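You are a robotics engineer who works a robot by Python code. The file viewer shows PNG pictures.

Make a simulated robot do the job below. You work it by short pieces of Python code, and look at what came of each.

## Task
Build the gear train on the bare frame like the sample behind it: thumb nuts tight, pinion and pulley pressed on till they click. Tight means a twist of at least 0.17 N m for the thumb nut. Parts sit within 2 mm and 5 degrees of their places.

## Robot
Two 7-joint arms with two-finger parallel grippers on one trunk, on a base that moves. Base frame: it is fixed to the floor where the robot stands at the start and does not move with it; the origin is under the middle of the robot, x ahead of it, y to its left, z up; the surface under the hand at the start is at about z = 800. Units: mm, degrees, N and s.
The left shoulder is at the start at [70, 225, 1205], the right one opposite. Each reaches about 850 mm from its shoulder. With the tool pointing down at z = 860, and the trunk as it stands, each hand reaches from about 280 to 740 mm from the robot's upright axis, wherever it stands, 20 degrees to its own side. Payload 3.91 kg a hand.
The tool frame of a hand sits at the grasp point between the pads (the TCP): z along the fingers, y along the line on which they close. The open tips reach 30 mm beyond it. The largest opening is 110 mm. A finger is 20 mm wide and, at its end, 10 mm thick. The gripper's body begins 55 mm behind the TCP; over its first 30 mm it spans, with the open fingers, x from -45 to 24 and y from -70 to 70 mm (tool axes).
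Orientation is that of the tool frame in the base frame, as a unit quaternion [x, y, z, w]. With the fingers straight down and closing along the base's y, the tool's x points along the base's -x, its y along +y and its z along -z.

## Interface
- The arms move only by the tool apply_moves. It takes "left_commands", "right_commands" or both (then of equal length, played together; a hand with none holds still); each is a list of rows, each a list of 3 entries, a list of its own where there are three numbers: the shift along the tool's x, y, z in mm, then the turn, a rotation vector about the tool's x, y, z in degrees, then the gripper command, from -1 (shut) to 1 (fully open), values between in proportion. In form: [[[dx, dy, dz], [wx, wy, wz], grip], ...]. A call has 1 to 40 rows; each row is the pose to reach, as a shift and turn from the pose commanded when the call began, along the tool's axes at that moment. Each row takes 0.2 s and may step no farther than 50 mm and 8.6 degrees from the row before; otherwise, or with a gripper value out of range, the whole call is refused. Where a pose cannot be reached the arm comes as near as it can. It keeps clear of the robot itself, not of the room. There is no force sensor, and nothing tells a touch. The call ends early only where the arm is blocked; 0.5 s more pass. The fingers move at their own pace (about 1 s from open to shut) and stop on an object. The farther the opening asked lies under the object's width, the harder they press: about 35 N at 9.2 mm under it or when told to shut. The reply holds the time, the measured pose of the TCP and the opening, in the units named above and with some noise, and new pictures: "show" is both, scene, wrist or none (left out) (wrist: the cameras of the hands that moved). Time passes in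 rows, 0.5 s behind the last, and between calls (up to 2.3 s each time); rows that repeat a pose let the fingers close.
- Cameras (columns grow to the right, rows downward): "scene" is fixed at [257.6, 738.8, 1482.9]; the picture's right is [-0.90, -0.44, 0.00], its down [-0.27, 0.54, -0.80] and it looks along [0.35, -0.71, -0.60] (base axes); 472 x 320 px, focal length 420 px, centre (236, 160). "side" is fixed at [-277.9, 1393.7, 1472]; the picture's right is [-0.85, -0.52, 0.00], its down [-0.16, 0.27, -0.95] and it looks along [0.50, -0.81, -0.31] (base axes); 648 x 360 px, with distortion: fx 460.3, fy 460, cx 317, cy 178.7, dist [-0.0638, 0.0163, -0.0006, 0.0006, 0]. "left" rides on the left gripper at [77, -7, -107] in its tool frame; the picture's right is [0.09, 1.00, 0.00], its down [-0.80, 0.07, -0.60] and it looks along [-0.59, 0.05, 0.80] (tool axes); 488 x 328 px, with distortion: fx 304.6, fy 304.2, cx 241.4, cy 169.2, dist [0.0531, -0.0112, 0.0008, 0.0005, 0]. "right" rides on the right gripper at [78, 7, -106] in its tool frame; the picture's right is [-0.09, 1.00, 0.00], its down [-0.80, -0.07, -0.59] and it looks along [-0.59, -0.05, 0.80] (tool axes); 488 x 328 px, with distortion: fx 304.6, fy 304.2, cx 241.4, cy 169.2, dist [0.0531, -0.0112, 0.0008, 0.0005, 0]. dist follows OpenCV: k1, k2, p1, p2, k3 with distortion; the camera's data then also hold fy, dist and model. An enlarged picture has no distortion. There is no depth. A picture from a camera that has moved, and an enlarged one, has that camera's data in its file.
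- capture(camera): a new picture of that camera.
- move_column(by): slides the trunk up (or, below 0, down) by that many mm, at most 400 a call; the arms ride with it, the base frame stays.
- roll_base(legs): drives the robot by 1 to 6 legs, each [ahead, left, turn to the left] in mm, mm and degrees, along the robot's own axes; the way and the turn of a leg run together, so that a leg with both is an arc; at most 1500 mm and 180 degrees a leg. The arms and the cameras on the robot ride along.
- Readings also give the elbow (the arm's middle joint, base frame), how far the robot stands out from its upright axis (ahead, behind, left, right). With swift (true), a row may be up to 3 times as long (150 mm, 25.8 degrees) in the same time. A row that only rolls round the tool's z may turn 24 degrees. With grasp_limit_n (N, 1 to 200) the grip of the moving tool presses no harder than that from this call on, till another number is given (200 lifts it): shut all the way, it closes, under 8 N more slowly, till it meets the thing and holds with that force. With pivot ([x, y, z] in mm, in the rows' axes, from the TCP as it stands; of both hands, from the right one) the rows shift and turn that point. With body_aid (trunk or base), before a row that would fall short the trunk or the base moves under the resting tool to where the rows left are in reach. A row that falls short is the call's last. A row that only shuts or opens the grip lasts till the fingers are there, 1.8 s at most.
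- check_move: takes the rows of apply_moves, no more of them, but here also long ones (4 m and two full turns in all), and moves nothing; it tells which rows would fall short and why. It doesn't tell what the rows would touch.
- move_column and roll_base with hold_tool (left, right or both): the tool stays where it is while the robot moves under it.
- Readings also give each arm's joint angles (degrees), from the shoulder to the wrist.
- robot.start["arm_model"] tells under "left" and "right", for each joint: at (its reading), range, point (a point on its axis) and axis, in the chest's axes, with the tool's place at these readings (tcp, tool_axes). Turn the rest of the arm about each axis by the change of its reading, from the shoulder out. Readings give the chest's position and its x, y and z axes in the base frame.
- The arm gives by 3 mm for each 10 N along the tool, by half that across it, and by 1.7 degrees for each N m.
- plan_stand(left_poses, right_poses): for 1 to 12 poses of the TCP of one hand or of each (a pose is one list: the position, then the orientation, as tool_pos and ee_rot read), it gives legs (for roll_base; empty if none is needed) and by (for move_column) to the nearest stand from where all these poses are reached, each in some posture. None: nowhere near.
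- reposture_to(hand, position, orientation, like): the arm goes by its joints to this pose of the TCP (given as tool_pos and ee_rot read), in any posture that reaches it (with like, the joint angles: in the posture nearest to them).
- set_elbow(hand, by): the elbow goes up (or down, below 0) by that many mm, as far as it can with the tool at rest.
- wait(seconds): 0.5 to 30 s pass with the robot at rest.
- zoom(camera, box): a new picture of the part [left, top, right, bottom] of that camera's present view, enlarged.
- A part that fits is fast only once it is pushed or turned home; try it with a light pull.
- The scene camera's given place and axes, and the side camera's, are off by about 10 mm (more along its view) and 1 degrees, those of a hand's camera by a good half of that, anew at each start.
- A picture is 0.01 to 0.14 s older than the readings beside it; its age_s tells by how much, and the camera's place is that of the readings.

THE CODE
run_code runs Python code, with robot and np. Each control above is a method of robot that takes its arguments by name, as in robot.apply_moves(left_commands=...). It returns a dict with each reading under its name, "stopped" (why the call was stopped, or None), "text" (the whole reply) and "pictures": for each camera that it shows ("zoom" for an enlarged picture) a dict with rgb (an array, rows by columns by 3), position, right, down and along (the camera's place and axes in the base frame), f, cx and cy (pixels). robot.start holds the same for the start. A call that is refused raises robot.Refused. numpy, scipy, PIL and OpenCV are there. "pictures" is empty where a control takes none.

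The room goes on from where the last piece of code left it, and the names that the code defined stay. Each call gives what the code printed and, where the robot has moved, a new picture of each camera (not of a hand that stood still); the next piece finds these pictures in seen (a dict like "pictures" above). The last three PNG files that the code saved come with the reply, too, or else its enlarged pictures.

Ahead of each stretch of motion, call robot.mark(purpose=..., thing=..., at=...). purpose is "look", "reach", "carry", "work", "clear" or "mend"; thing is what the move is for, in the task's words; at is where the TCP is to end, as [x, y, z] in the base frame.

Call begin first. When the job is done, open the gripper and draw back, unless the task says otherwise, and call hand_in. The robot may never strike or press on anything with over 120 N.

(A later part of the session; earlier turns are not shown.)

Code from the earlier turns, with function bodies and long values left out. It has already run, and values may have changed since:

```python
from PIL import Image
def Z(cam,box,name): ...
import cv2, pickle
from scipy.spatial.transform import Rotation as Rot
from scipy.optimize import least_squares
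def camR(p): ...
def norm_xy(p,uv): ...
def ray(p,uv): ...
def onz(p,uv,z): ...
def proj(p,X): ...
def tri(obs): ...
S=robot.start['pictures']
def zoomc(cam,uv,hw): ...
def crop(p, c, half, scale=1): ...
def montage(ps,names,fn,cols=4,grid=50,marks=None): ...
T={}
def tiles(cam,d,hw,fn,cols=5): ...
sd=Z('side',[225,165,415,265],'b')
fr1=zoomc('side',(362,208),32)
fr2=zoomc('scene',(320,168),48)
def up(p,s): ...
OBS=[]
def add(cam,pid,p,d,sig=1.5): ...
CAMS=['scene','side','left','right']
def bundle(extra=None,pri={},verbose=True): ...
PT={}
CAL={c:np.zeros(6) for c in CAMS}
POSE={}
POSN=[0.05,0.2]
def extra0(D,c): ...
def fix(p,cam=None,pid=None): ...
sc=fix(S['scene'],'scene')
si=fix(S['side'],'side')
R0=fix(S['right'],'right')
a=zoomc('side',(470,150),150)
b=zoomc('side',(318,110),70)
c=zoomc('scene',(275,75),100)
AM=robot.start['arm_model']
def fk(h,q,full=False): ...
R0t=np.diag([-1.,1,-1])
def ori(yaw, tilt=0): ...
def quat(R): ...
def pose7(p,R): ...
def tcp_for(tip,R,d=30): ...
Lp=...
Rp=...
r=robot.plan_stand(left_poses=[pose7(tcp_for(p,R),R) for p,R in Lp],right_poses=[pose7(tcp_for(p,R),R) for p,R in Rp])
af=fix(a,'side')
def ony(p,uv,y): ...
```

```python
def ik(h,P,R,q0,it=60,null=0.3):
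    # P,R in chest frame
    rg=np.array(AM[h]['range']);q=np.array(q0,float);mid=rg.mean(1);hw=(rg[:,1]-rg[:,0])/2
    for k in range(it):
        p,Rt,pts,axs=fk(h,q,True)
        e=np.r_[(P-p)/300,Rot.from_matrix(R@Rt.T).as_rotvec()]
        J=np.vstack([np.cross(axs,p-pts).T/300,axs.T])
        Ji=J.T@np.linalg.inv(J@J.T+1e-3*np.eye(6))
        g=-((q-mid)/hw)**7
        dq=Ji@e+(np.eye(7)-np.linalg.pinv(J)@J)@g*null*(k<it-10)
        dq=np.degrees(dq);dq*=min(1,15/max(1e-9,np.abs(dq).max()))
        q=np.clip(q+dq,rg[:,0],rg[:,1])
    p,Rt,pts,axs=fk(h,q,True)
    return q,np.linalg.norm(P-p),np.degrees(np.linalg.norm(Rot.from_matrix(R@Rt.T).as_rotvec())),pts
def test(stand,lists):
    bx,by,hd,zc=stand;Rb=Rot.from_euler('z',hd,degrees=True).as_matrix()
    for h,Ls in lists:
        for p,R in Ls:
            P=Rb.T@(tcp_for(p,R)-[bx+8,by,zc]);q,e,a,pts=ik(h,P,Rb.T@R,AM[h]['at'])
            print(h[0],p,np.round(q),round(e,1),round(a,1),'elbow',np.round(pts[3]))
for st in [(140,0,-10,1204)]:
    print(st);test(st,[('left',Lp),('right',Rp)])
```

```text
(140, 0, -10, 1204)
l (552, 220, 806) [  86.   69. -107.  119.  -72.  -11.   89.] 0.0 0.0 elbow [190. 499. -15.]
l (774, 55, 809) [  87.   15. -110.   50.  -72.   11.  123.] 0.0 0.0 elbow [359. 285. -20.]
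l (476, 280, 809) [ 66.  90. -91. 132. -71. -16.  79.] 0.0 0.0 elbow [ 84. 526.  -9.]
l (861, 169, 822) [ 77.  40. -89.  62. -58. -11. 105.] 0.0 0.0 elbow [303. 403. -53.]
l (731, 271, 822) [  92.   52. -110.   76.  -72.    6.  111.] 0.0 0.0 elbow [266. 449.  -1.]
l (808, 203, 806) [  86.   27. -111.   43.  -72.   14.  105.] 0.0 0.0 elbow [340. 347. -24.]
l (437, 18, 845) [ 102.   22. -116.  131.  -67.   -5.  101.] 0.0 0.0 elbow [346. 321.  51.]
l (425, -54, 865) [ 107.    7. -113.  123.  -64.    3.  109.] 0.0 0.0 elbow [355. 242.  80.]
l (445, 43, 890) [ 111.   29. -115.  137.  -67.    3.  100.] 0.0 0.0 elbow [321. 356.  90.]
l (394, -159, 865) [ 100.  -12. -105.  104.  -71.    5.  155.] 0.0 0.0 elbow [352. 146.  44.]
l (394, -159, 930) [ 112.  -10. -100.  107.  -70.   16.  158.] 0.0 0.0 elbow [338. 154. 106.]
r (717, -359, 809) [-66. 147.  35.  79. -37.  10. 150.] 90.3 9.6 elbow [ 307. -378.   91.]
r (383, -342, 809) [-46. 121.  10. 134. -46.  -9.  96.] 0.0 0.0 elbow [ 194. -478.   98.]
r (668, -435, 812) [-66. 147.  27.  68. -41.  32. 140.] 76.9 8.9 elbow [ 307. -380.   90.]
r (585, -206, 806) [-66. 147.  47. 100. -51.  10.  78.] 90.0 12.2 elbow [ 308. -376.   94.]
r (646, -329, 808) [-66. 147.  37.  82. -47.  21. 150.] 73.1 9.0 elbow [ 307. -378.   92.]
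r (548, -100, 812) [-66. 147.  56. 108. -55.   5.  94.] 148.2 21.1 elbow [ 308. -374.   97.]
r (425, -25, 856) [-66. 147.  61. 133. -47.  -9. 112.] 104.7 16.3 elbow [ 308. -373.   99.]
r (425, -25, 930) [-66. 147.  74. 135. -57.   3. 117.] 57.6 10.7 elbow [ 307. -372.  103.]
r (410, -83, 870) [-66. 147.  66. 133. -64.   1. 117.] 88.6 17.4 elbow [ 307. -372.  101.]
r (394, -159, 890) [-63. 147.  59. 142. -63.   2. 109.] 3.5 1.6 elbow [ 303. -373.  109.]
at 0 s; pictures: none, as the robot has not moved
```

```python
nv=np.array([.969,-.247,0]);uv_=np.array([-.247,-.969,0])
def nu(p): return np.round([p@nv,p@uv_,p[2]])
for n,c,uv,z in [('legFR',sc,(356,287),0),('wallR1',sc,(392,192),100),('wallR2',sc,(472,232),100),('legFRs',si,(416,303),0),('legBRs',si,(354,268),0),('wallRs',si,(450,281),100),('base',sc,(365,319),300),('base2',sc,(392,304),300),('base3',sc,(472,313),300),('bases',si,(398,356),300),('bases',si,(430,341),300),('legL',si,(303,290),740)]:
    p=onz(c,uv,z);print(n,p,nu(p))
def test(stand,lists):
    bx,by,hd,zc=stand;Rb=Rot.from_euler('z',hd,degrees=True).as_matrix()
    for h,Ls in lists:
        for p,R in Ls:
            P=Rb.T@(tcp_for(p,R)-[bx+8,by,zc]);q,e,a,pts=ik(h,P,Rb.T@R,[100,30,-110,100,-70,0,110])
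            print(h[0],p,np.round(q),round(e,1),round(a,1),'elbow',np.round(pts[3]))
for st in [(125,-10,-12,1204),(125,-10,-12,1150)]:
    print(st);test(st,[('left',Lp),('right',Rp)])
b=zoomc('side',(400,300),130); Image.fromarray(b['rgb']).save('b.png')
```

```text
legFR [ 278.57 -420.47    0.  ] [374. 339.   0.]
wallR1 [ 253.35 -963.53  100.  ] [483. 871. 100.]
wallR2 [-109.89 -851.62  100.  ] [104. 852. 100.]
legFRs [ 430.24 -808.96    0.  ] [617. 678.   0.]
legBRs [ 919.71 -989.63    0.  ] [1136.  732.    0.]
wallRs [ 292.5 -974.2  100. ] [524. 872. 100.]
base [218.15 -82.51 300.  ] [232.  26. 300.]
base2 [ 153.25 -173.52  300.  ] [191. 130. 300.]
base3 [ -76.47 -252.21  300.  ] [-12. 263. 300.]
bases [217.82  17.73 300.  ] [207. -71. 300.]
bases [ 142.58 -130.86  300.  ] [170.  92. 300.]
legL [386.5  405.25 740.  ] [ 274. -488.  740.]
(125, -10, -12, 1204)
l (552, 220, 806) [  84.   73. -105.  118.  -72.  -11.   85.] 0.0 0.0 elbow [172. 506. -16.]
l (774, 55, 809) [  87.   18. -110.   48.  -72.   12.  121.] 0.0 0.0 elbow [356. 299. -21.]
l (476, 280, 809) [ 62.  93. -87. 130. -69. -15.  76.] 0.0 0.0 elbow [ 69. 526.  -1.]
l (861, 169, 822) [ 76.  42. -88.  60. -58. -10. 102.] 0.0 0.0 elbow [296. 411. -54.]
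l (731, 271, 822) [  91.   54. -110.   73.  -72.    6.  108.] 0.0 0.0 elbow [259. 456.  -2.]
l (808, 203, 806) [  86.   28. -111.   38.  -72.   16.  101.] 0.0 0.0 elbow [338. 351. -27.]
l (437, 18, 845) [ 101.   28. -116.  131.  -68.   -6.   98.] 0.0 0.0 elbow [335. 350.  46.]
l (425, -54, 865) [ 106.   12. -114.  124.  -64.    3.  107.] 0.0 0.0 elbow [353. 270.  78.]
l (445, 43, 890) [ 111.   35. -116.  137.  -69.    2.   97.] 0.0 0.0 elbow [307. 383.  84.]
l (394, -159, 865) [ 100.   -7. -106.  106.  -71.    5.  155.] 0.0 0.0 elbow [357. 170.  48.]
l (394, -159, 930) [ 112.   -5. -102.  110.  -69.   16.  158.] 0.0 0.0 elbow [342. 178. 109.]
r (717, -359, 809) [ 78.  31. -91.  62. -66. -13. 120.] 0.0 0.0 elbow [ 327. -362.  -53.]
r (383, -342, 809) [  82.   73. -106.  129.  -73.  -16.   91.] 0.0 0.0 elbow [ 170. -506.  -18.]
r (668, -435, 812) [  87.   28. -111.   47.  -72.   13.  113.] 0.0 0.0 elbow [ 338. -349.  -18.]
r (585, -206, 806) [  92.   23. -113.   89.  -68.    3.   68.] 0.0 0.0 elbow [ 348. -326.    4.]
r (646, -329, 808) [  88.   29. -108.   67.  -72.    6.  132.] 0.0 0.0 elbow [ 337. -351.  -14.]
r (548, -100, 812) [  94.   10. -114.   93.  -67.    3.   85.] 0.0 0.0 elbow [ 364. -258.   15.]
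r (425, -25, 856) [  92.   18. -106.  123.  -62.  -10.  104.] 0.0 0.0 elbow [ 357. -298.    6.]
r (425, -25, 930) [ 107.   19. -102.  128.  -61.    3.  113.] 0.0 0.0 elbow [ 344. -301.   82.]
r (410, -83, 870) [ 107.   11. -113.  125.  -64.    3.  114.] 0.0 0.0 elbow [ 352. -264.   83.]
r (394, -159, 890) [ 111.   29. -115.  136.  -67.    3.  106.] 0.0 0.0 elbow [ 322. -353.   90.]
(125, -10, -12, 1150)
l (552, 220, 806) [ 100.   74. -113.  122.  -78.   -4.   89.] 0.0 0.0 elbow [165. 509.  11.]
l (774, 55, 809) [  96.   19. -116.   54.  -74.   18.  125.] 0.0 0.0 elbow [354. 306.  21.]
l (476, 280, 809) [ 56.  97. -69. 135. -78.  -7.  81.] 0.0 0.0 elbow [ 55. 526.  16.]
l (861, 169, 822) [ 85.  44. -92.  64. -62.  -8. 107.] 0.0 0.0 elbow [295. 419. -21.]
l (731, 271, 822) [ 102.   54. -117.   76.  -75.   11.  110.] 0.0 0.0 elbow [253. 458.  32.]
l (808, 203, 806) [  94.   30. -117.   46.  -74.   20.  105.] 0.0 0.0 elbow [333. 362.  12.]
l (437, 18, 845) [ 113.   29. -114.  136.  -67.    5.  102.] 0.0 0.0 elbow [319. 354.  99.]
l (425, -54, 865) [ 117.   14. -110.  128.  -63.   13.  110.] 0.0 0.0 elbow [333. 278. 128.]
l (445, 43, 890) [ 122.   36. -113.  140.  -69.   14.   99.] 0.0 0.0 elbow [283. 389. 129.]
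l (394, -159, 865) [ 110.   -6. -102.  109.  -70.   14.  158.] 0.0 0.0 elbow [345. 176.  99.]
l (394, -159, 930) [121.  -3. -98. 111. -69.  25. 159.] 0.0 0.0 elbow [323. 188. 152.]
r (717, -359, 809) [ 88.  32. -98.  67. -69.  -7. 127.] 0.0 0.0 elbow [ 329. -368.  -10.]
r (383, -342, 809) [ 101.   74. -113.  134.  -79.   -7.   96.] 0.0 0.0 elbow [ 163. -508.   11.]
r (668, -435, 812) [  96.   30. -117.   53.  -74.   18.  117.] 0.0 0.0 elbow [ 334. -357.   21.]
r (585, -206, 806) [ 102.   24. -116.   94.  -68.   10.   71.] 0.0 0.0 elbow [ 343. -328.   51.]
r (646, -329, 808) [  97.   29. -113.   73.  -73.   12.  136.] 0.0 0.0 elbow [ 334. -355.   28.]
r (548, -100, 812) [ 104.   10. -115.   98.  -66.   11.   89.] 0.0 0.0 elbow [ 357. -259.   66.]
r (425, -25, 856) [ 103.   18. -104.  127.  -61.   -1.  111.] 0.0 0.0 elbow [ 350. -299.   63.]
r (425, -25, 930) [116.  20. -98. 130. -60.  13. 116.] 0.0 0.0 elbow [ 325. -309.  126.]
r (410, -83, 870) [ 117.   13. -109.  129.  -63.   13.  116.] 0.0 0.0 elbow [ 331. -273.  133.]
r (394, -159, 890) [ 122.   31. -111.  139.  -67.   15.  108.] 0.0 0.0 elbow [ 296. -362.  135.]
at 0 s; pictures: b.png
```

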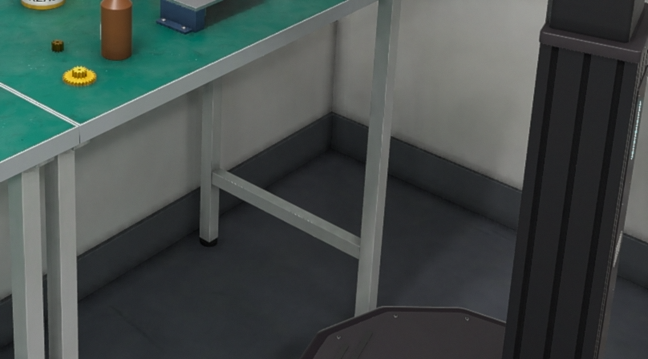

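```python
F0={}
F0['left']=[zoomc('left',(108,135),50),zoomc('left',(385,152),50)]
F0['right']=[zoomc('right',(108,138),50),zoomc('right',(380,116),50)]
montage([up(p,1.5) for p in F0['left']],['L-','L+'],'a.png',2)
montage([up(p,1.5) for p in F0['right']],['R-','R+'],'b.png',2)
ST=dict(robot.start)
def toolpose(h,r=None):
    r=r or ST
    return np.array(r[h+'_tool_pos'],float),Rot.from_quat(r[h+'_ee_rot']).as_matrix()
for h in('left','right'):
    P,R=toolpose(h)
    for s,p in zip((-1,1),F0[h]):
        print(h,s,proj(fix(up(p,1.5),h),[P+R@np.array([x,s*55,30]) for x in(10,-10)]))
print(robot.start['left_ee_rot'],robot.start['left_tool_pos'])
```

```text
left -1 [[558.29  52.4 ]
 [595.05 311.47]]
left 1 [[194.09  40.14]
 [111.02 283.54]]
right -1 [[486.9  109.08]
 [571.79 352.41]]
right 1 [[150.66 136.24]
 [116.52 398.17]]
[0.0, 1.0, -0.001, 0.0] [499.8, 157.8, 1123.5]
at 0 s; pictures: a.png, b.png
```

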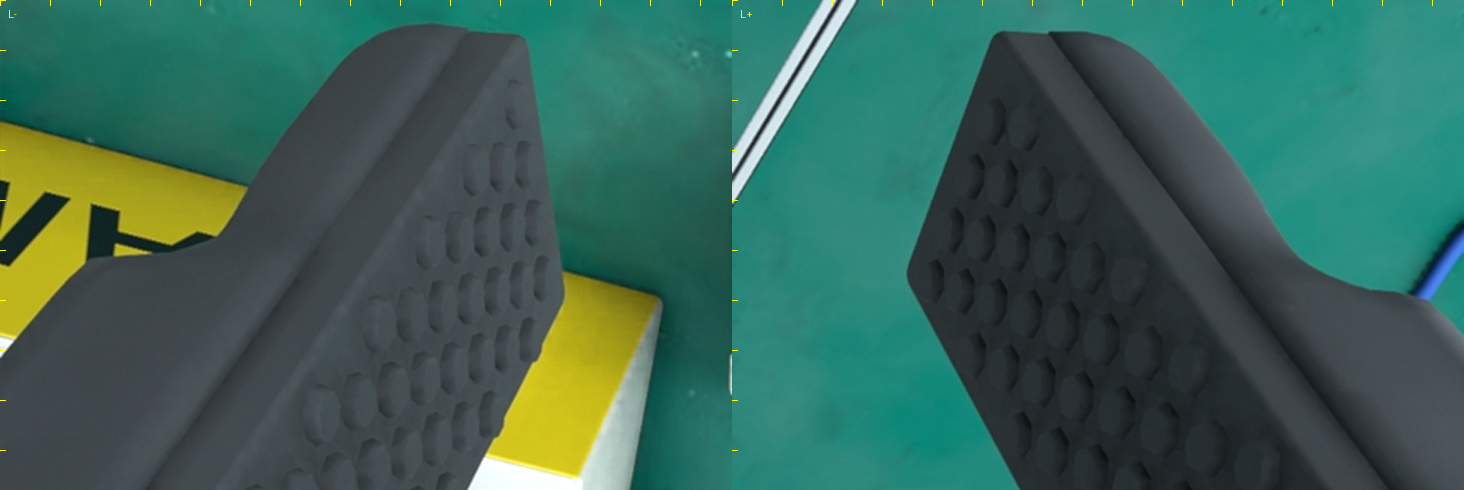

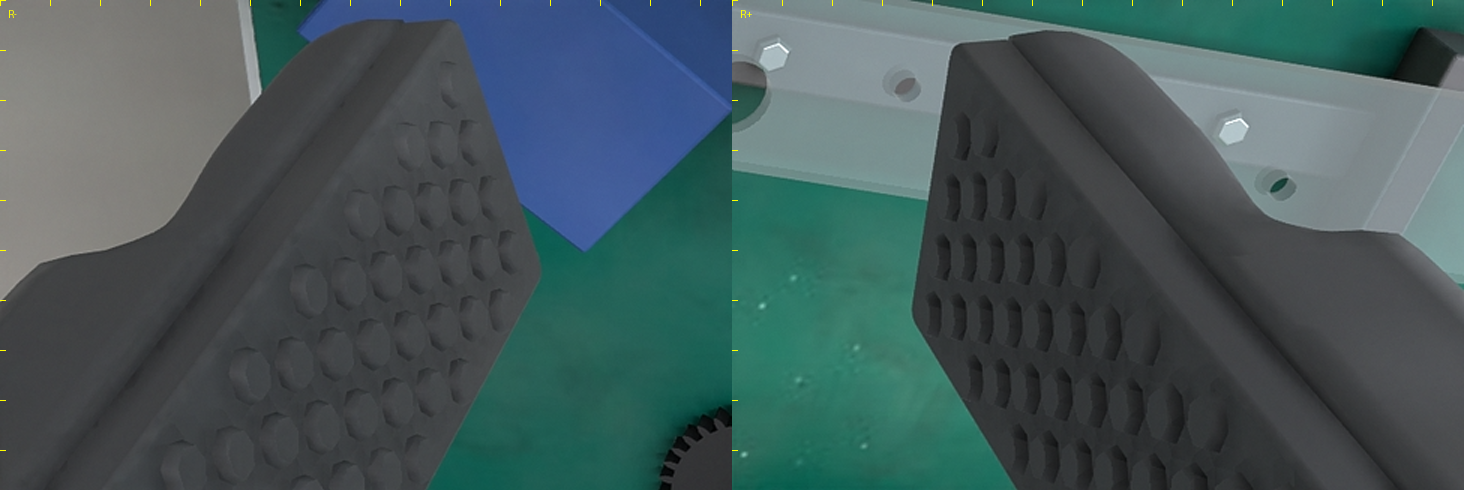

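```python
FING=[]
def addfing(h,p,w,d):
    # d: {(sx,sy):uv}; nominal mount from the picture and tool pose
    P,R=toolpose(h)
    for k,uv in d.items(): FING.append(dict(h=h,w=w,k=k,xy=norm_xy(p,uv)[0],s=2.5/p['f']))
addfing('left',up(F0['left'][0],1.5),110,{(1,-1):(527,34),(-1,-1):(566,297)})
addfing('left',up(F0['left'][1],1.5),110,{(1,1):(263,30),(-1,1):(173,273)})
addfing('right',up(F0['right'][0],1.5),110,{(1,-1):(458,19),(-1,-1):(544,270)})
addfing('right',up(F0['right'][1],1.5),110,{(1,1):(221,43),(-1,1):(179,315)})
MNT={}
for h in('left','right'):
    P,R=toolpose(h); MNT[h]=[[R.T@(S[h]['position']-P),R.T@camR(S[h])]]; print(MNT[h])
LOG=[]
def upd(r):
    global ST
    if 'left_tool_pos' in r or 'right_tool_pos' in r:
        ST={**ST,**{k:v for k,v in r.items() if k!='pictures'}};LOG.append(ST)
    return r
robot.mark(purpose='reach',thing='pinion',at=[620,40,1123])
r=upd(robot.roll_base(legs=[[125,0,-12]]));print(r['text'])
```

```text
[[array([  77.2 ,   -7.81, -107.28]), array([[ 0.09, -0.8 , -0.59],
       [ 1.  ,  0.07,  0.05],
       [-0.  , -0.59,  0.8 ]])]]
[[array([  78.78,    7.9 , -107.76]), array([[-0.09, -0.8 , -0.59],
       [ 1.  , -0.07, -0.05],
       [ 0.  , -0.59,  0.81]])]]
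t: 1.9
left_tool_pos: [649.4, 34.9, 1121.9]
left_ee_rot: [0.105, 0.994, 0.001, -0.002]
left_gripper_width: 110.1
left_joint angles: [133.7, 28.1, -118.4, 92.7, -83.8, 37.2, 147.0]
left_elbow: [466.5, 269.4, 1384.8]
right_tool_pos: [482.8, -372.8, 1135.2]
right_ee_rot: [0.106, 0.994, 0.001, -0.001]
right_gripper_width: 109.9
right_joint angles: [-15.3, 139.9, 30.6, 113.9, -72.0, 45.3, 142.2]
right_elbow: [187.8, -444.9, 1429.4]
trunk travel left (down, up): [-700.0, 240.0]
robot x, y, heading: [129.3, -13.4, -12.1]
stands out: [554.0, 265.0, 428.0, 491.0]
chest position: [131.6, -15.4, 1204.6]
chest axes: [[0.9778, -0.2094, -0.005], [0.2094, 0.9778, 0.0007], [0.0047, -0.0018, 1.0]]
at 2 s; pictures: scene, right, left, side
```

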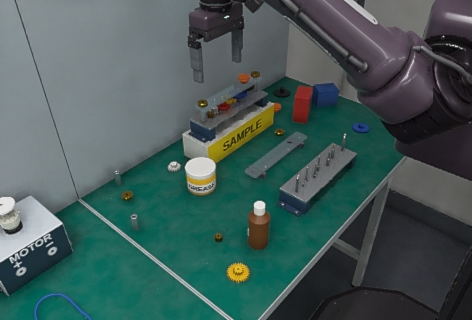

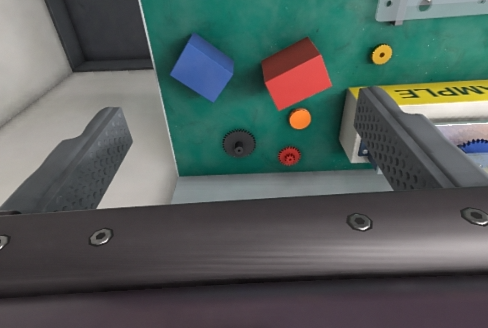

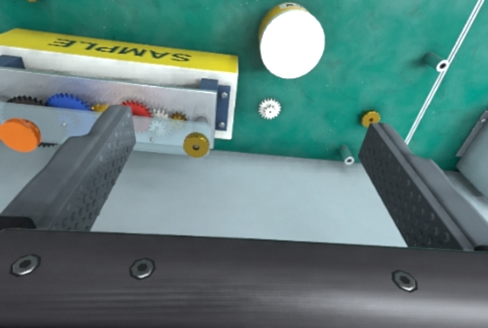

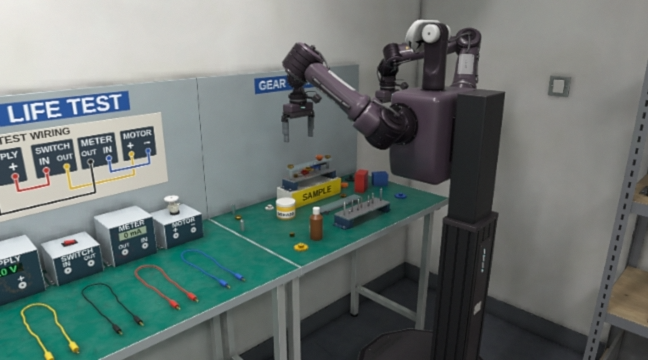

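```python
from scipy import ndimage as ndi
SZ={'scene':(472,320),'side':(648,360),'left':(488,328),'right':(488,328)}
def look(cam,X,mm=None,hw=None,base=None):
    b=base or seen[cam]; bf=fix(b,cam)
    uv=proj(bf,X)[0]
    dist=(np.array(X)-bf['position'])@bf['along']
    if hw is None: hw=max(SZ[cam][0]/12,(mm or 15)*b['f']/dist*1.5)
    return zoomc(cam,uv,hw)
def rect(p,X,half,n=200,ex=(1,0,0),ey=(0,-1,0)):
    # ortho view of the plane through X; p must be corrected already
    g=(np.arange(n)-(n-1)/2)*2*half/n; ex=np.array(ex,float);ey=np.array(ey,float)
    W=np.array(X,float)+g[None,:,None]*ex+g[:,None,None]*ey
    uv=proj(p,W.reshape(-1,3)).reshape(n,n,2).astype(np.float32)
    return cv2.remap(p['rgb'],uv[...,0],uv[...,1],cv2.INTER_CUBIC)
def samp(p,W):
    uv=proj(p,W.reshape(-1,3)); im=p['rgb'].astype(float)
    return np.stack([ndi.map_coordinates(im[...,k],[uv[:,1],uv[:,0]],order=1,mode='nearest') for k in range(3)],-1).reshape(W.shape[:-1]+(3,))
def fitcirc(p,X,r,search=3,ex=(1,0,0),ey=(0,1,0),dr=.6,ang=None,sign=0):
    X=np.array(X,float);ex=np.array(ex,float);ey=np.array(ey,float)
    th=np.radians(np.arange(0,360,5) if ang is None else ang);D=np.cos(th)[:,None]*ex+np.sin(th)[:,None]*ey
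    res=0.1;half=r+search+1.5;n=int(2*half/res)
    im=cv2.GaussianBlur(rect(p,X,half,n,ex,ey).astype(np.float32),(0,0),1.5);res=2*half/n
    if search>0:
        gx=cv2.Sobel(im,cv2.CV_32F,1,0);gy=cv2.Sobel(im,cv2.CV_32F,0,1)
        k=int(search/res);acc=np.zeros((2*k+1,2*k+1));c0=n//2
        for t in th:
            dx=int(round(r*np.cos(t)/res));dy=int(round(r*np.sin(t)/res))
            sl=(slice(c0+dy-k,c0+dy+k+1),slice(c0+dx-k,c0+dx+k+1))
            g=gx[sl]*np.cos(t)+gy[sl]*np.sin(t)
            acc+=np.sqrt(np.linalg.norm(g,axis=-1)) if sign==0 else np.sign(sign*g.sum(-1))*np.sqrt(np.abs(g.sum(-1)))
        j,i=np.unravel_index(acc.argmax(),acc.shape)
        X=X+(i-k)*res*ex+(j-k)*res*ey
    for it in range(2):
        rr=np.linspace(r-dr,r+dr,41)
        v=samp(p,X+D[:,None,:]*rr[None,:,None]);g=ndi.gaussian_filter1d(v,2.5,axis=1,order=1,mode='nearest')
        g=np.linalg.norm(g,axis=-1) if sign==0 else sign*g.sum(-1)
        e=rr[g.argmax(1)];w=np.sqrt(np.clip(g.max(1),0,None));w=w/(w.mean()+1e-9)
        s=least_squares(lambda x:w*(e-x[2]-x[0]*np.cos(th)-x[1]*np.sin(th)),[0,0,r],loss='cauchy',f_scale=.08)
        X=X+s.x[0]*ex+s.x[1]*ey;r=s.x[2]
    return X,r,float(np.median(np.abs(s.fun)))
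def circ(X,r,ex=(1,0,0),ey=(0,1,0),n=40):
    t=np.linspace(0,2*np.pi,n,endpoint=False);return np.array(X)+r*(np.cos(t)[:,None]*np.array(ex)+np.sin(t)[:,None]*np.array(ey))
RAD=dict(pinion=2.1,white=2.2,yellow=2.2,red=2.2,blue=2.2,black=2.2,nut1=2.8,nut2=2.8,sp1=6,sp2=6,pulley=14,big=7,plL=3.5,plR=3.5)
def survey(cam,pid,names,fn,search=4,keep=True):
    ps=[];mk=[]
    for n in names:
        p=look(cam,PT[n],mm=RAD[n]+search+2);pf=fix(p)
        X,r,q=fitcirc(pf,PT[n],RAD[n],search)
        uv=proj(pf,X)[0];print(n,X,'d',X-PT[n],'r %.2f q %.3f'%(r,q))
        T[cam,pid,n]=p
        if keep:add(cam,pid,p,{n:uv},1.0 if q<.08 else 2)
        half=max(50,min(160,(RAD[n]+7)*p['f']/np.linalg.norm(X-pf['position'])))
        c=crop(pf,uv,int(half),120/int(half));ps.append(c);mk.append(proj(c,circ(X,r)))
    montage(ps,names,fn,5,0,mk)
def drop(cam,pid,names):
    OBS[:]=[o for o in OBS if not(o['cam']==cam and o['pid']==pid and o['n'] in names)]
for h in('left','right'):
    P,R=toolpose(h); print(R.T@(seen[h]['position']-P),(R.T@camR(seen[h])).round(4).tolist(), MNT[h][0][1].round(4).tolist())
survey('left',1,['white','nut1','sp1','sp2'],'a.png')
survey('right',1,['black','red','pulley','nut2','plR','big'],'b.png')
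```

```text
[  78.17   -7.95 -107.39] [[0.0894, -0.8005, -0.5926], [0.996, 0.0722, 0.0527], [0.0005, -0.5949, 0.8038]] [[0.0867, -0.8018, -0.5913], [0.9962, 0.0686, 0.0531], [-0.002, -0.5937, 0.8047]]
[  79.03    6.   -107.32] [[-0.087, -0.8021, -0.5908], [0.9962, -0.07, -0.0517], [0.0001, -0.5931, 0.8051]] [[-0.0868, -0.8026, -0.5901], [0.9962, -0.0697, -0.0518], [0.0005, -0.5924, 0.8056]]
white [772.27  56.81 816.26] d [-1.28  1.96  0.  ] r 2.21 q 0.026
nut1 [806.1  204.41 814.9 ] d [-1.72  1.73  0.  ] r 3.20 q 0.045
sp1 [858.49 171.   838.95] d [-2.61  2.13  0.  ] r 5.95 q 0.225
sp2 [730.49 273.72 838.95] d [-0.24  2.81  0.  ] r 5.86 q 0.194
black [ 668.   -433.27  825.87] d [0.04 1.41 0.  ] r 2.22 q 0.028
red [ 717.27 -357.83  816.27] d [0.28 1.36 0.  ] r 2.25 q 0.030
pulley [ 642.82 -326.32  817.67] d [-3.66  2.45  0.  ] r 14.09 q 0.132
nut2 [ 585.53 -204.92  814.91] d [0.93 1.35 0.  ] r 3.37 q 0.021
plR [ 523.68 -197.51  821.71] d [1.4  2.47 0.  ] r 3.57 q 0.027
big [ 538.12 -157.7   821.71] d [0.79 1.73 0.  ] r 6.54 q 0.100
at 2 s; pictures: a.png, b.png
```

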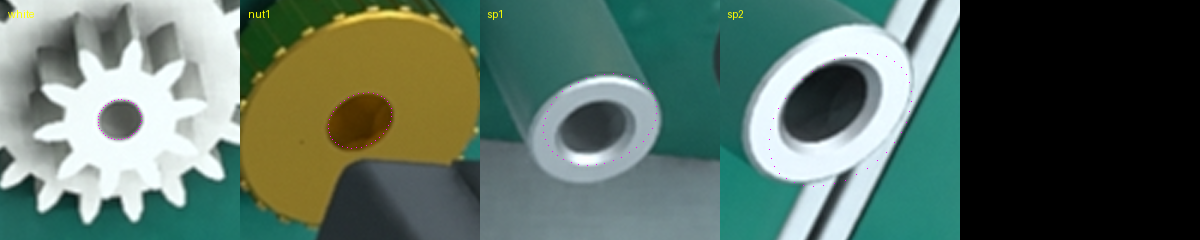

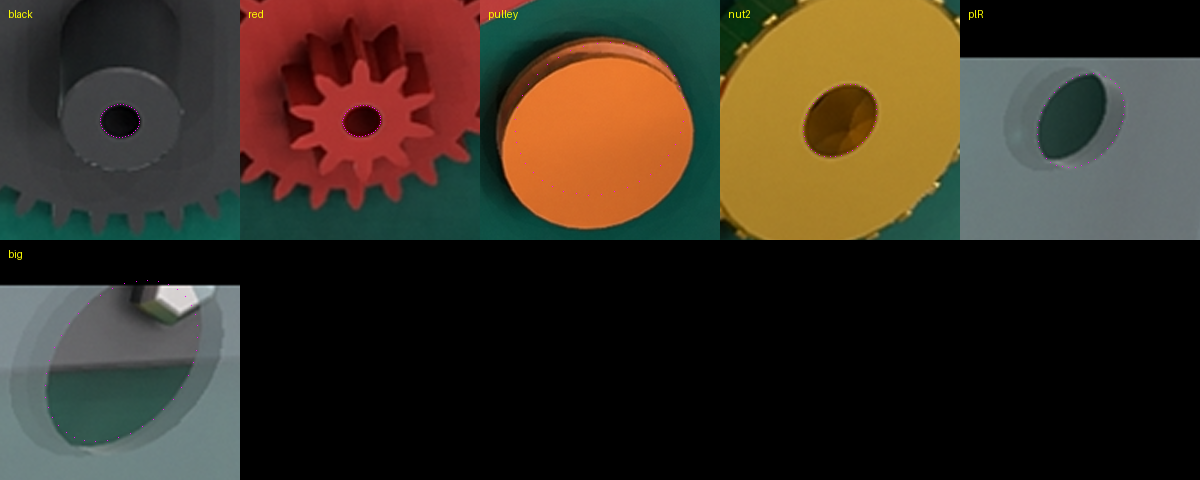

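```python
drop('left',1,['sp1','sp2']);drop('right',1,['pulley','plR','big'])
print(seen['left']['position'],seen['right']['position'])
for i in range(3):
    r=robot.capture(camera='left'); print(r['pictures']['left']['position'],r['pictures']['left']['along'].tolist(),r['pictures']['left']['age_s'])
for i in range(3):
    r=upd(robot.wait(seconds=0.5))
    p=robot.capture(camera='left')['pictures']['left'];P,R=toolpose('left')
    print(r['t'],r['left_tool_pos'],r['left_ee_rot'],r['right_tool_pos'],r['chest position'],p['position'],R.T@(p['position']-P),p['along'].tolist())
```

```text
[ 571.7   43.2 1229.6] [ 407.  -350.5 1242.7]
[ 571.7   43.2 1229.6] [0.5875, -0.0703, -0.8062] 0.025
[ 571.7   43.2 1229.6] [0.5875, -0.0703, -0.8062] 0.025
[ 571.7   43.2 1229.6] [0.5875, -0.0703, -0.8062] 0.025
2.4 [649.3, 35.3, 1123.4] [0.105, 0.994, 0.001, -0.001] [481.1, -372.7, 1135.4] [129.9, -14.3, 1204.5] [ 571.3   43.2 1230.1] [  78.16   -8.38 -106.54] [0.5892, -0.0718, -0.8048]
3.0 [647.2, 35.7, 1122.1] [0.105, 0.994, 0.001, -0.001] [480.6, -372.6, 1135.6] [129.6, -14.3, 1204.5] [ 570.1   44.  1230.6] [  77.37   -7.8  -108.34] [0.5874, -0.0714, -0.8061]
3.5 [647.3, 35.7, 1122.0] [0.105, 0.994, 0.001, -0.001] [480.7, -372.6, 1135.6] [129.7, -14.3, 1204.5] [ 570.2   44.  1230.6] [  77.37   -7.8  -108.44] [0.5873, -0.0713, -0.8062]
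at 3 s; pictures: scene, side
```

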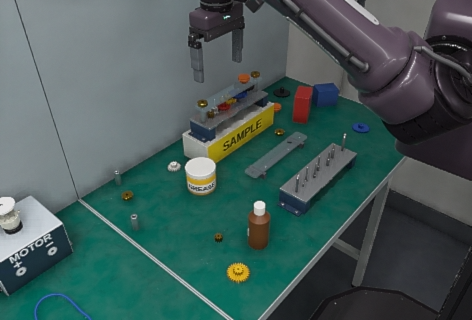

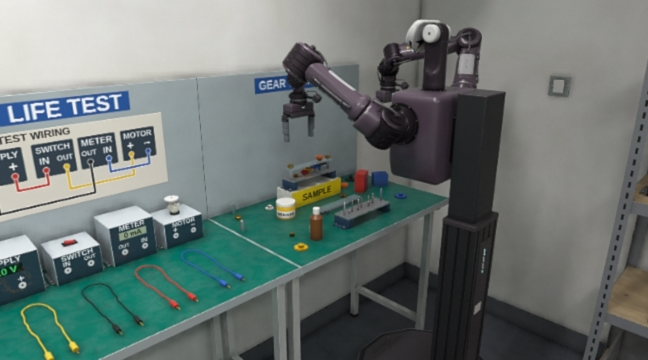

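```python
def cap(h):
    p=robot.capture(camera=h)['pictures'][h];p['cam']=h;seen[h]=p;return p
cap('left');cap('right')
RAD.update(sp1=6.5,sp2=6.5,pulley=15,nut1=3.3,nut2=3.3)
print(seen['left']['position'],seen['right']['position'],seen['right']['along'].tolist())
survey('left',2,['white','nut1','sp1','sp2'],'a.png')
survey('right',2,['black','red','pulley','nut2'],'b.png')
for h,n in(('left','white'),('left','nut1'),('right','black'),('right','nut2')):
    print(h,n,[ (o['pid'],(o['xy']*304.6).round(2)) for o in OBS if o['cam']==h and o['n']==n])
P,R=toolpose('right');print(R.T@(seen['right']['position']-P))
```

```text
[ 570.2   44.  1230.6] [ 406.  -347.9 1242.5] [0.5658, -0.1758, -0.8056]
white [771.48  56.77 816.26] d [-2.08  1.92  0.  ] r 2.19 q 0.030
nut1 [805.72 204.24 814.9 ] d [-2.11  1.57  0.  ] r 3.33 q 0.028
sp1 [859.24 170.2  838.95] d [-1.85  1.33  0.  ] r 6.85 q 0.047
sp2 [728.87 272.59 838.95] d [-1.86  1.67  0.  ] r 6.60 q 0.050
black [ 667.64 -432.34  825.87] d [-0.32  2.33  0.  ] r 2.23 q 0.031
red [ 716.72 -357.12  816.27] d [-0.27  2.07  0.  ] r 2.23 q 0.031
pulley [ 646.73 -327.07  817.67] d [0.25 1.7  0.  ] r 15.77 q 0.055
nut2 [ 585.31 -204.48  814.91] d [0.71 1.8  0.  ] r 3.35 q 0.029
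left white [(0, array([-67.56,  17.71])), (1, array([ 28.43, -57.31])), (2, array([ 28.1 , -57.12]))]
left nut1 [(0, array([14.04, 36.1 ])), (1, array([128.24, -49.11])), (2, array([127.59, -48.88]))]
right black [(0, array([-78.09,  10.89])), (1, array([ -2.47, -18.7 ])), (2, array([ -2.68, -18.56]))]
right nut2 [(0, array([ 52.58, -44.27])), (1, array([ 138.17, -112.82])), (2, array([ 137.55, -112.33]))]
[  78.25    8.6  -106.87]
at 3 s; pictures: a.png, b.png
```

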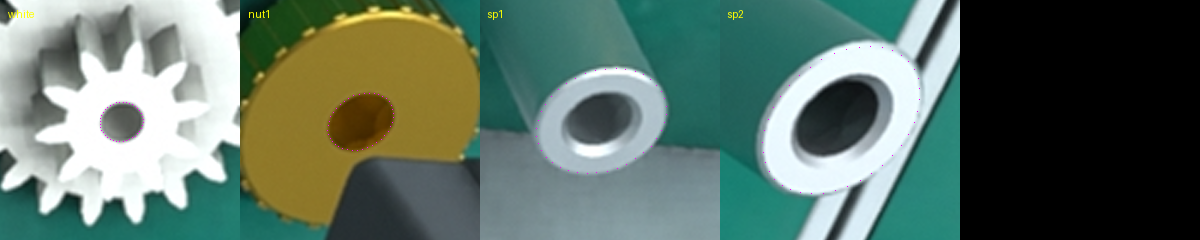

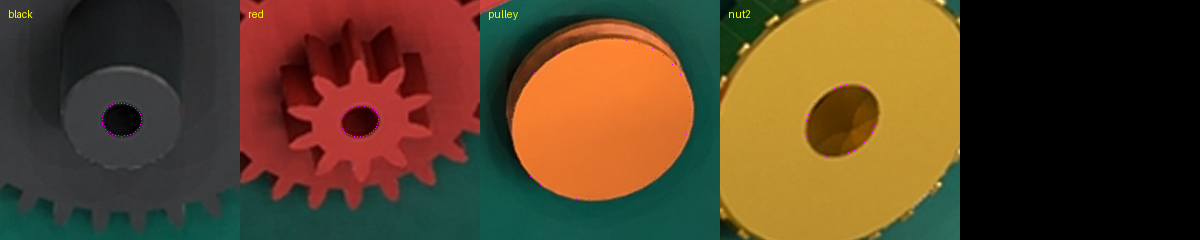

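```python
drop('left',1,['white','nut1']);drop('right',1,['black','red','nut2'])
POSN[:]=[0.08,0.5]
bundle(extra0)
sc=fix(S['scene'],'scene');L0=fix(S['left'],'left');R0=fix(S['right'],'right');L2=fix(seen['left'],'left',2);R2=fix(seen['right'],'right',2);si=fix(S['side'],'side')
sdf=fix(sd,'side')
print('bottle',tri([(fix(T['left','bottle']),(98,117)),(sdf,(311,155))]))
print('grease',tri([(L0,(185,153)),(L2,(292,44)),(sdf,(207,131))]))
print('sample nutL',tri([(L2,(196,146)),(sdf,(224,11))]))
print('sample pulley',tri([(L2,(18,135)),(fix(seen['scene'],'scene'),(244,76))]))
for n,a_,b_ in [('r1',(184,131),(263,81)),('r2',(236,121),(321,56)),('r3',(242,147),(332,85)),('r4',(194,159),(279,110)),('b1',(120,85),(170,73)),('b2',(133,136),(213,101))]: print(n,tri([(R0,a_),(R2,b_)]))
def gearfit(p,X,N,rt,search=1.0,ex=(1,0,0),ey=(0,1,0),ang=None):
    # phase of the teeth from a ring just inside the tips
    ex=np.array(ex,float);ey=np.array(ey,float);th=np.radians(np.arange(0,360,1.) if ang is None else ang)
    v=samp(p,np.array(X)+(rt-1.2)*(np.cos(th)[:,None]*ex+np.sin(th)[:,None]*ey)); c=samp(p,np.array(X)+(rt-4.2)*(np.cos(th)[:,None]*ex+np.sin(th)[:,None]*ey))
    w=np.exp(-(np.linalg.norm(v-np.median(c,0),axis=1)/25)**2); z=((w-w.mean())*np.exp(1j*N*th)).mean()
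    return np.degrees(np.angle(z))/N,abs(z)
print(gearfit(fix(T['left','pinion'],'left',0),PT['pinion'],10,9))
Image.fromarray(rect(fix(T['left','pinion'],'left',0),PT['pinion'],14,400)).save('a.png')
```

```text
rms 0.45213813754026166
scene [-0.59 -0.47 -0.11  8.77  1.38 -7.67] +- [0.14 0.15 0.15 3.55 3.53 5.12]
side [ 0.22 -0.27  0.16 -0.9  -2.74  2.21] +- [0.12 0.16 0.13 5.02 4.35 8.62]
left [-0.04 -0.53  0.41 -0.5  -0.72  2.28] +- [0.21 0.23 0.19 2.42 2.37 3.25]
right [-0.3   0.37 -0.01  0.98  2.97  3.45] +- [0.28 0.25 0.17 2.3  2.76 3.28]
A [483.83  49.   841.94] [2.67 2.66 3.57]
B [415.12  66.19 841.94] [2.61 2.82 3.57]
C [ 357.77 -161.32  841.94] [2.47 2.6  3.57]
D [ 426.37 -179.4   841.94] [2.57 2.65 3.57]
big [ 537.89 -157.31  823.73] [2.71 2.31 3.59]
black [ 667.5  -429.73  828.53] [3.43 3.07 3.91]
blue [ 384.39 -338.43  818.6 ] [2.66 2.76 3.63]
nut1 [806.16 203.5  817.04] [3.8  3.18 3.65]
nut2 [ 585.03 -203.72  817.05] [2.86 2.38 3.65]
p0 [438.15  19.36 853.84] [2.58 2.75 3.58]
p1 [439.35  -1.98 884.3 ] [2.55 2.63 3.46]
p2 [425.71 -23.66 884.3 ] [2.53 2.63 3.47]
p3 [426.61 -52.26 884.31] [2.53 2.63 3.47]
p4 [411.25 -81.55 884.34] [2.51 2.63 3.47]
p5 [ 409.88 -115.37  884.35] [2.54 2.84 3.54]
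pinion [552.12 220.69 816.69] [2.89 2.83 3.63]
plL [573.72   2.17 823.74] [2.79 2.57 3.59]
plR [ 523.   -197.74  823.73] [2.69 2.3  3.59]
pulley [ 646.8  -325.26  819.56] [3.25 2.65 3.9 ]
red [ 716.31 -354.88  818.61] [3.55 2.85 3.63]
sp1 [859.37 169.83 840.87] [3.99 3.17 3.57]
sp2 [729.57 271.3  840.88] [3.48 3.23 3.57]
studL [445.53  44.55 895.58] [2.6  2.8  3.48]
studR [ 395.64 -156.79  895.58] [2.52 2.88 3.48]
white [772.08  56.75 818.61] [3.56 2.82 3.63]
yellow [475.94 279.59 818.6 ] [2.8  2.94 3.63]
bottle [474.78 188.97 912.75]
grease [669.95  87.05 865.53]
sample nutL [725.51 -24.6  967.66]
sample pulley [ 688.47 -182.85  976.02]
r1 [ 547.72 -362.06  878.3 ]
r2 [ 540.11 -290.38  875.43]
r3 [ 571.69 -285.08  891.49]
r4 [ 580.39 -351.65  899.54]
b1 [ 595.65 -572.58  544.86]
b2 [ 550.26 -429.81  881.98]
(np.float64(-10.911958813829216), np.float64(0.17592840771656118))
at 3 s; pictures: a.png
```

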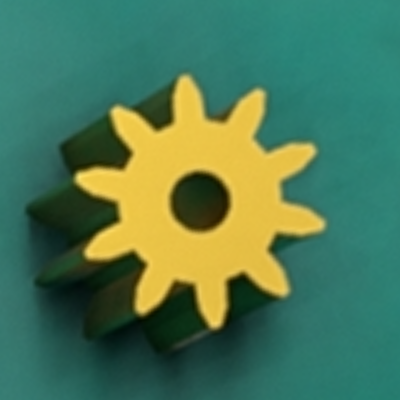

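```python
from scipy.spatial.transform import Slerp
CMD={h:list(toolpose(h)) for h in('left','right')}
GR={'left':1.0,'right':1.0}
def gw(w): return float(np.clip(w/55-1,-1,1))
def path(h,wps,v=42,w=8.0,blend=30,start=None,ramp=2.0):
    P0,R0_=start or CMD[h]
    Ps=[np.array(P0,float)]+[np.array(p,float) for p,_ in wps];Rs=[R0_]+[r for _,r in wps]
    DP=[];DQ=[]
    for i in range(len(wps)):
        rv=Rot.from_matrix(Rs[i+1]@Rs[i].T).as_rotvec()
        L=max(np.linalg.norm(Ps[i+1]-Ps[i]),np.degrees(np.linalg.norm(rv))*v/w,1e-3);n=max(2,int(L/0.5))
        t=np.arange(1,n+1)/n
        DP.append(Ps[i]+t[:,None]*(Ps[i+1]-Ps[i]));DQ.append((Rot.from_rotvec(t[:,None]*rv)*Rot.from_matrix(Rs[i])).as_quat())
    DP=np.vstack([Ps[0][None]]+DP);DQ=np.vstack([quat(Rs[0])[None]]+DQ)
    for i in range(1,len(DQ)):
        if DQ[i]@DQ[i-1]<0:DQ[i]*=-1
    if len(wps)>1 and blend>0:
        k=int(blend*2);pad=lambda A:np.vstack([np.repeat(A[:1],k,0),A,np.repeat(A[-1:],k,0)])
        DP=ndi.uniform_filter1d(pad(DP),k,axis=0,mode='nearest');DQ=ndi.uniform_filter1d(pad(DQ),k,axis=0,mode='nearest');DQ/=np.linalg.norm(DQ,axis=1)[:,None]
    da=np.degrees(2*np.linalg.norm(np.diff(DQ,axis=0),axis=1))
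    s=np.r_[0,np.cumsum(np.maximum(np.linalg.norm(np.diff(DP,axis=0),axis=1)/v,da/w)+1e-9)]
    n=max(1,int(np.ceil(s[-1])))
    while True:
        sp=np.minimum(1,np.minimum(np.arange(n)+1,n-np.arange(n))/(ramp+1))
        if sp.sum()>=s[-1]-1e-6:break
        n+=1
    ss=np.cumsum(sp)/sp.sum()*s[-1]
    out=[]
    for x in ss:
        p=np.array([np.interp(x,s,DP[:,k]) for k in range(3)]);q=np.array([np.interp(x,s,DQ[:,k]) for k in range(4)])
        out.append((p,Rot.from_quat(q).as_matrix()))
    out[-1]=(Ps[-1],Rs[-1]);return out
def rows(h,pl,g):
    P,R=CMD[h];g=g if hasattr(g,'__len__') else [g]*len(pl)
    return [[(R.T@(p-P)).round(3).tolist(),np.degrees(Rot.from_matrix(R.T@r).as_rotvec()).round(3).tolist(),float(gg)] for (p,r),gg in zip(pl,g)]
def rep(h):
    P,R=toolpose(h);C,RC=CMD[h]
    print(h,'t',ST['t'],'pos',P,'tip',P+30*R[:,2],'meas-cmd',P-C,'rot',np.degrees(Rot.from_matrix(R@RC.T).as_rotvec()),'w',ST[h+'_gripper_width'],'q',ST[h+'_joint angles'],'chest z',ST['chest position'][2])
def play(pls,gs=None,quiet=False,**kw):
    gs=gs or {};n=max(len(p) for p in pls.values());G={}
    for h in pls:
        g=gs.get(h);g=GR[h] if g is None else g
        g=list(g) if hasattr(g,'__len__') else [g]*len(pls[h])
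        G[h]=g+[g[-1]]*(n-len(g));pls[h]=pls[h]+[pls[h][-1]]*(n-len(pls[h]))
    for i in range(0,n,40):
        r=upd(robot.apply_moves(**{h+'_commands':rows(h,pls[h][i:i+40],G[h][i:i+40]) for h in pls},**kw))
        for h in pls: CMD[h]=list(pls[h][min(n,i+40)-1]);GR[h]=G[h][min(n,i+40)-1]
        if r['stopped']: print('STOPPED',r['text']);break
    else:
        extra=[l for l in r['text'].split('\n') if l.split(':')[0] not in robot.start]
        if extra:print(extra)
    if not quiet:
        for h in pls:rep(h)
    return r
def tipw(wps): return [(tcp_for(p,R),R) for p,R in wps]
def go(h,wps,g=None,v=42,w=8.0,blend=30,ramp=2.0,**kw): return play({h:path(h,tipw(wps),v,w,blend,ramp=ramp)},{h:g},**kw)
def chk(h,wps,**kw):
    pl=path(h,tipw(wps),**kw);print(len(pl),robot.check_move(**{h+'_commands':rows(h,pl[:40],GR[h])})['text'])
def tip(h): return CMD[h][0]+30*CMD[h][1][:,2]
W=[((552,221,880),ori(-10.9))]
chk('left',W)
chk('left',W+[((552,221,806),ori(-10.9))])
```

```text
10 every row is in reach
11 every row is in reach
at 3 s; pictures: scene, side
```

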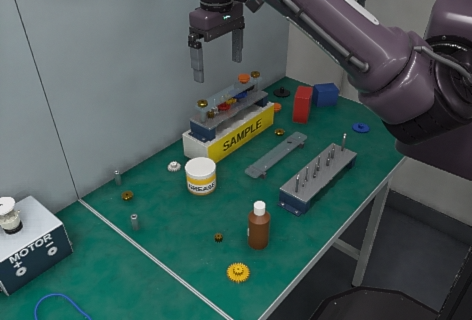

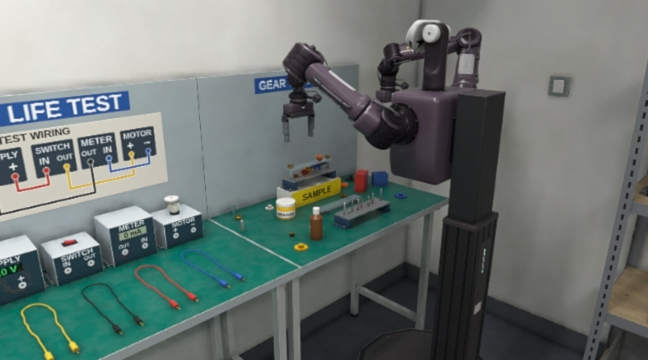

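```python
robot.mark(purpose='reach',thing='pinion',at=[552,221,890])
r=go('left',[((556,215,930),ori(-10.9)),((552,221,860),ori(-10.9))],g=gw(36),blend=50)
```

```text
["left joints allow a turn about the tool's z of: [310.0, -30.0]"]
left t 6.6 pos [550.7 220.7 891.1] tip [550.69 220.64 861.1 ] meas-cmd [-1.3 -0.3  1.1] rot [-0.11  0.01 -0.24] w 36.5 q [118.3, 72.8, -132.5, 123.3, -72.5, -1.5, 138.1] chest z 1205.8
at 7 s; pictures: scene, left, side
```

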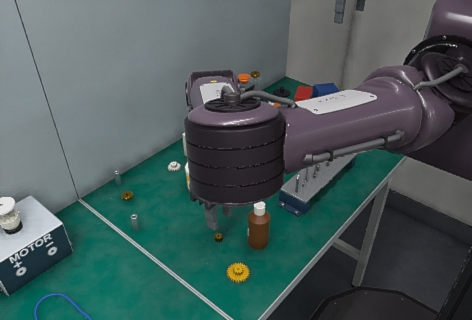

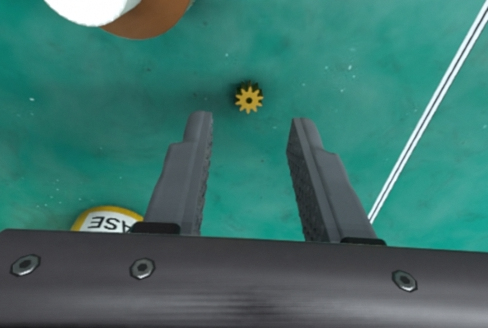

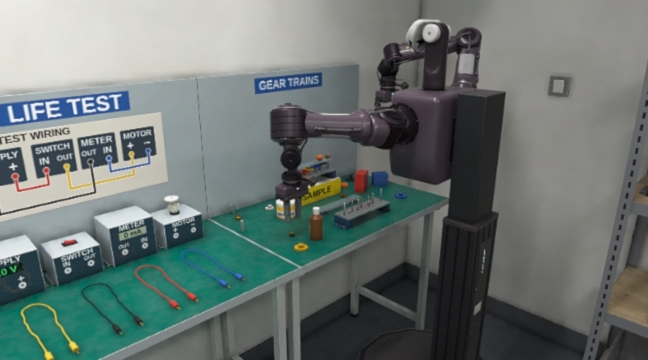

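```python
for c in seen: seen[c]['cam']=c
P,R=toolpose('left');print(R.T@(seen['left']['position']-P))
survey('left',3,['pinion'],'x.png')
fz=zoomc('left',(252,125),70);Image.fromarray(up(fz,3)['rgb']).save('a.png')
s1=look('scene',[551,221,845],hw=39);s2=look('side',[551,221,845],hw=54)
Image.fromarray(up(s1,2)['rgb']).save('b.png');Image.fromarray(up(s2,2)['rgb']).save('c.png')
```

```text
[  75.82   -6.89 -107.3 ]
pinion [554.69 221.94 816.69] d [2.58 1.24 0.  ] r 2.15 q 0.002
at 7 s; pictures: a.png, b.png, c.png
```

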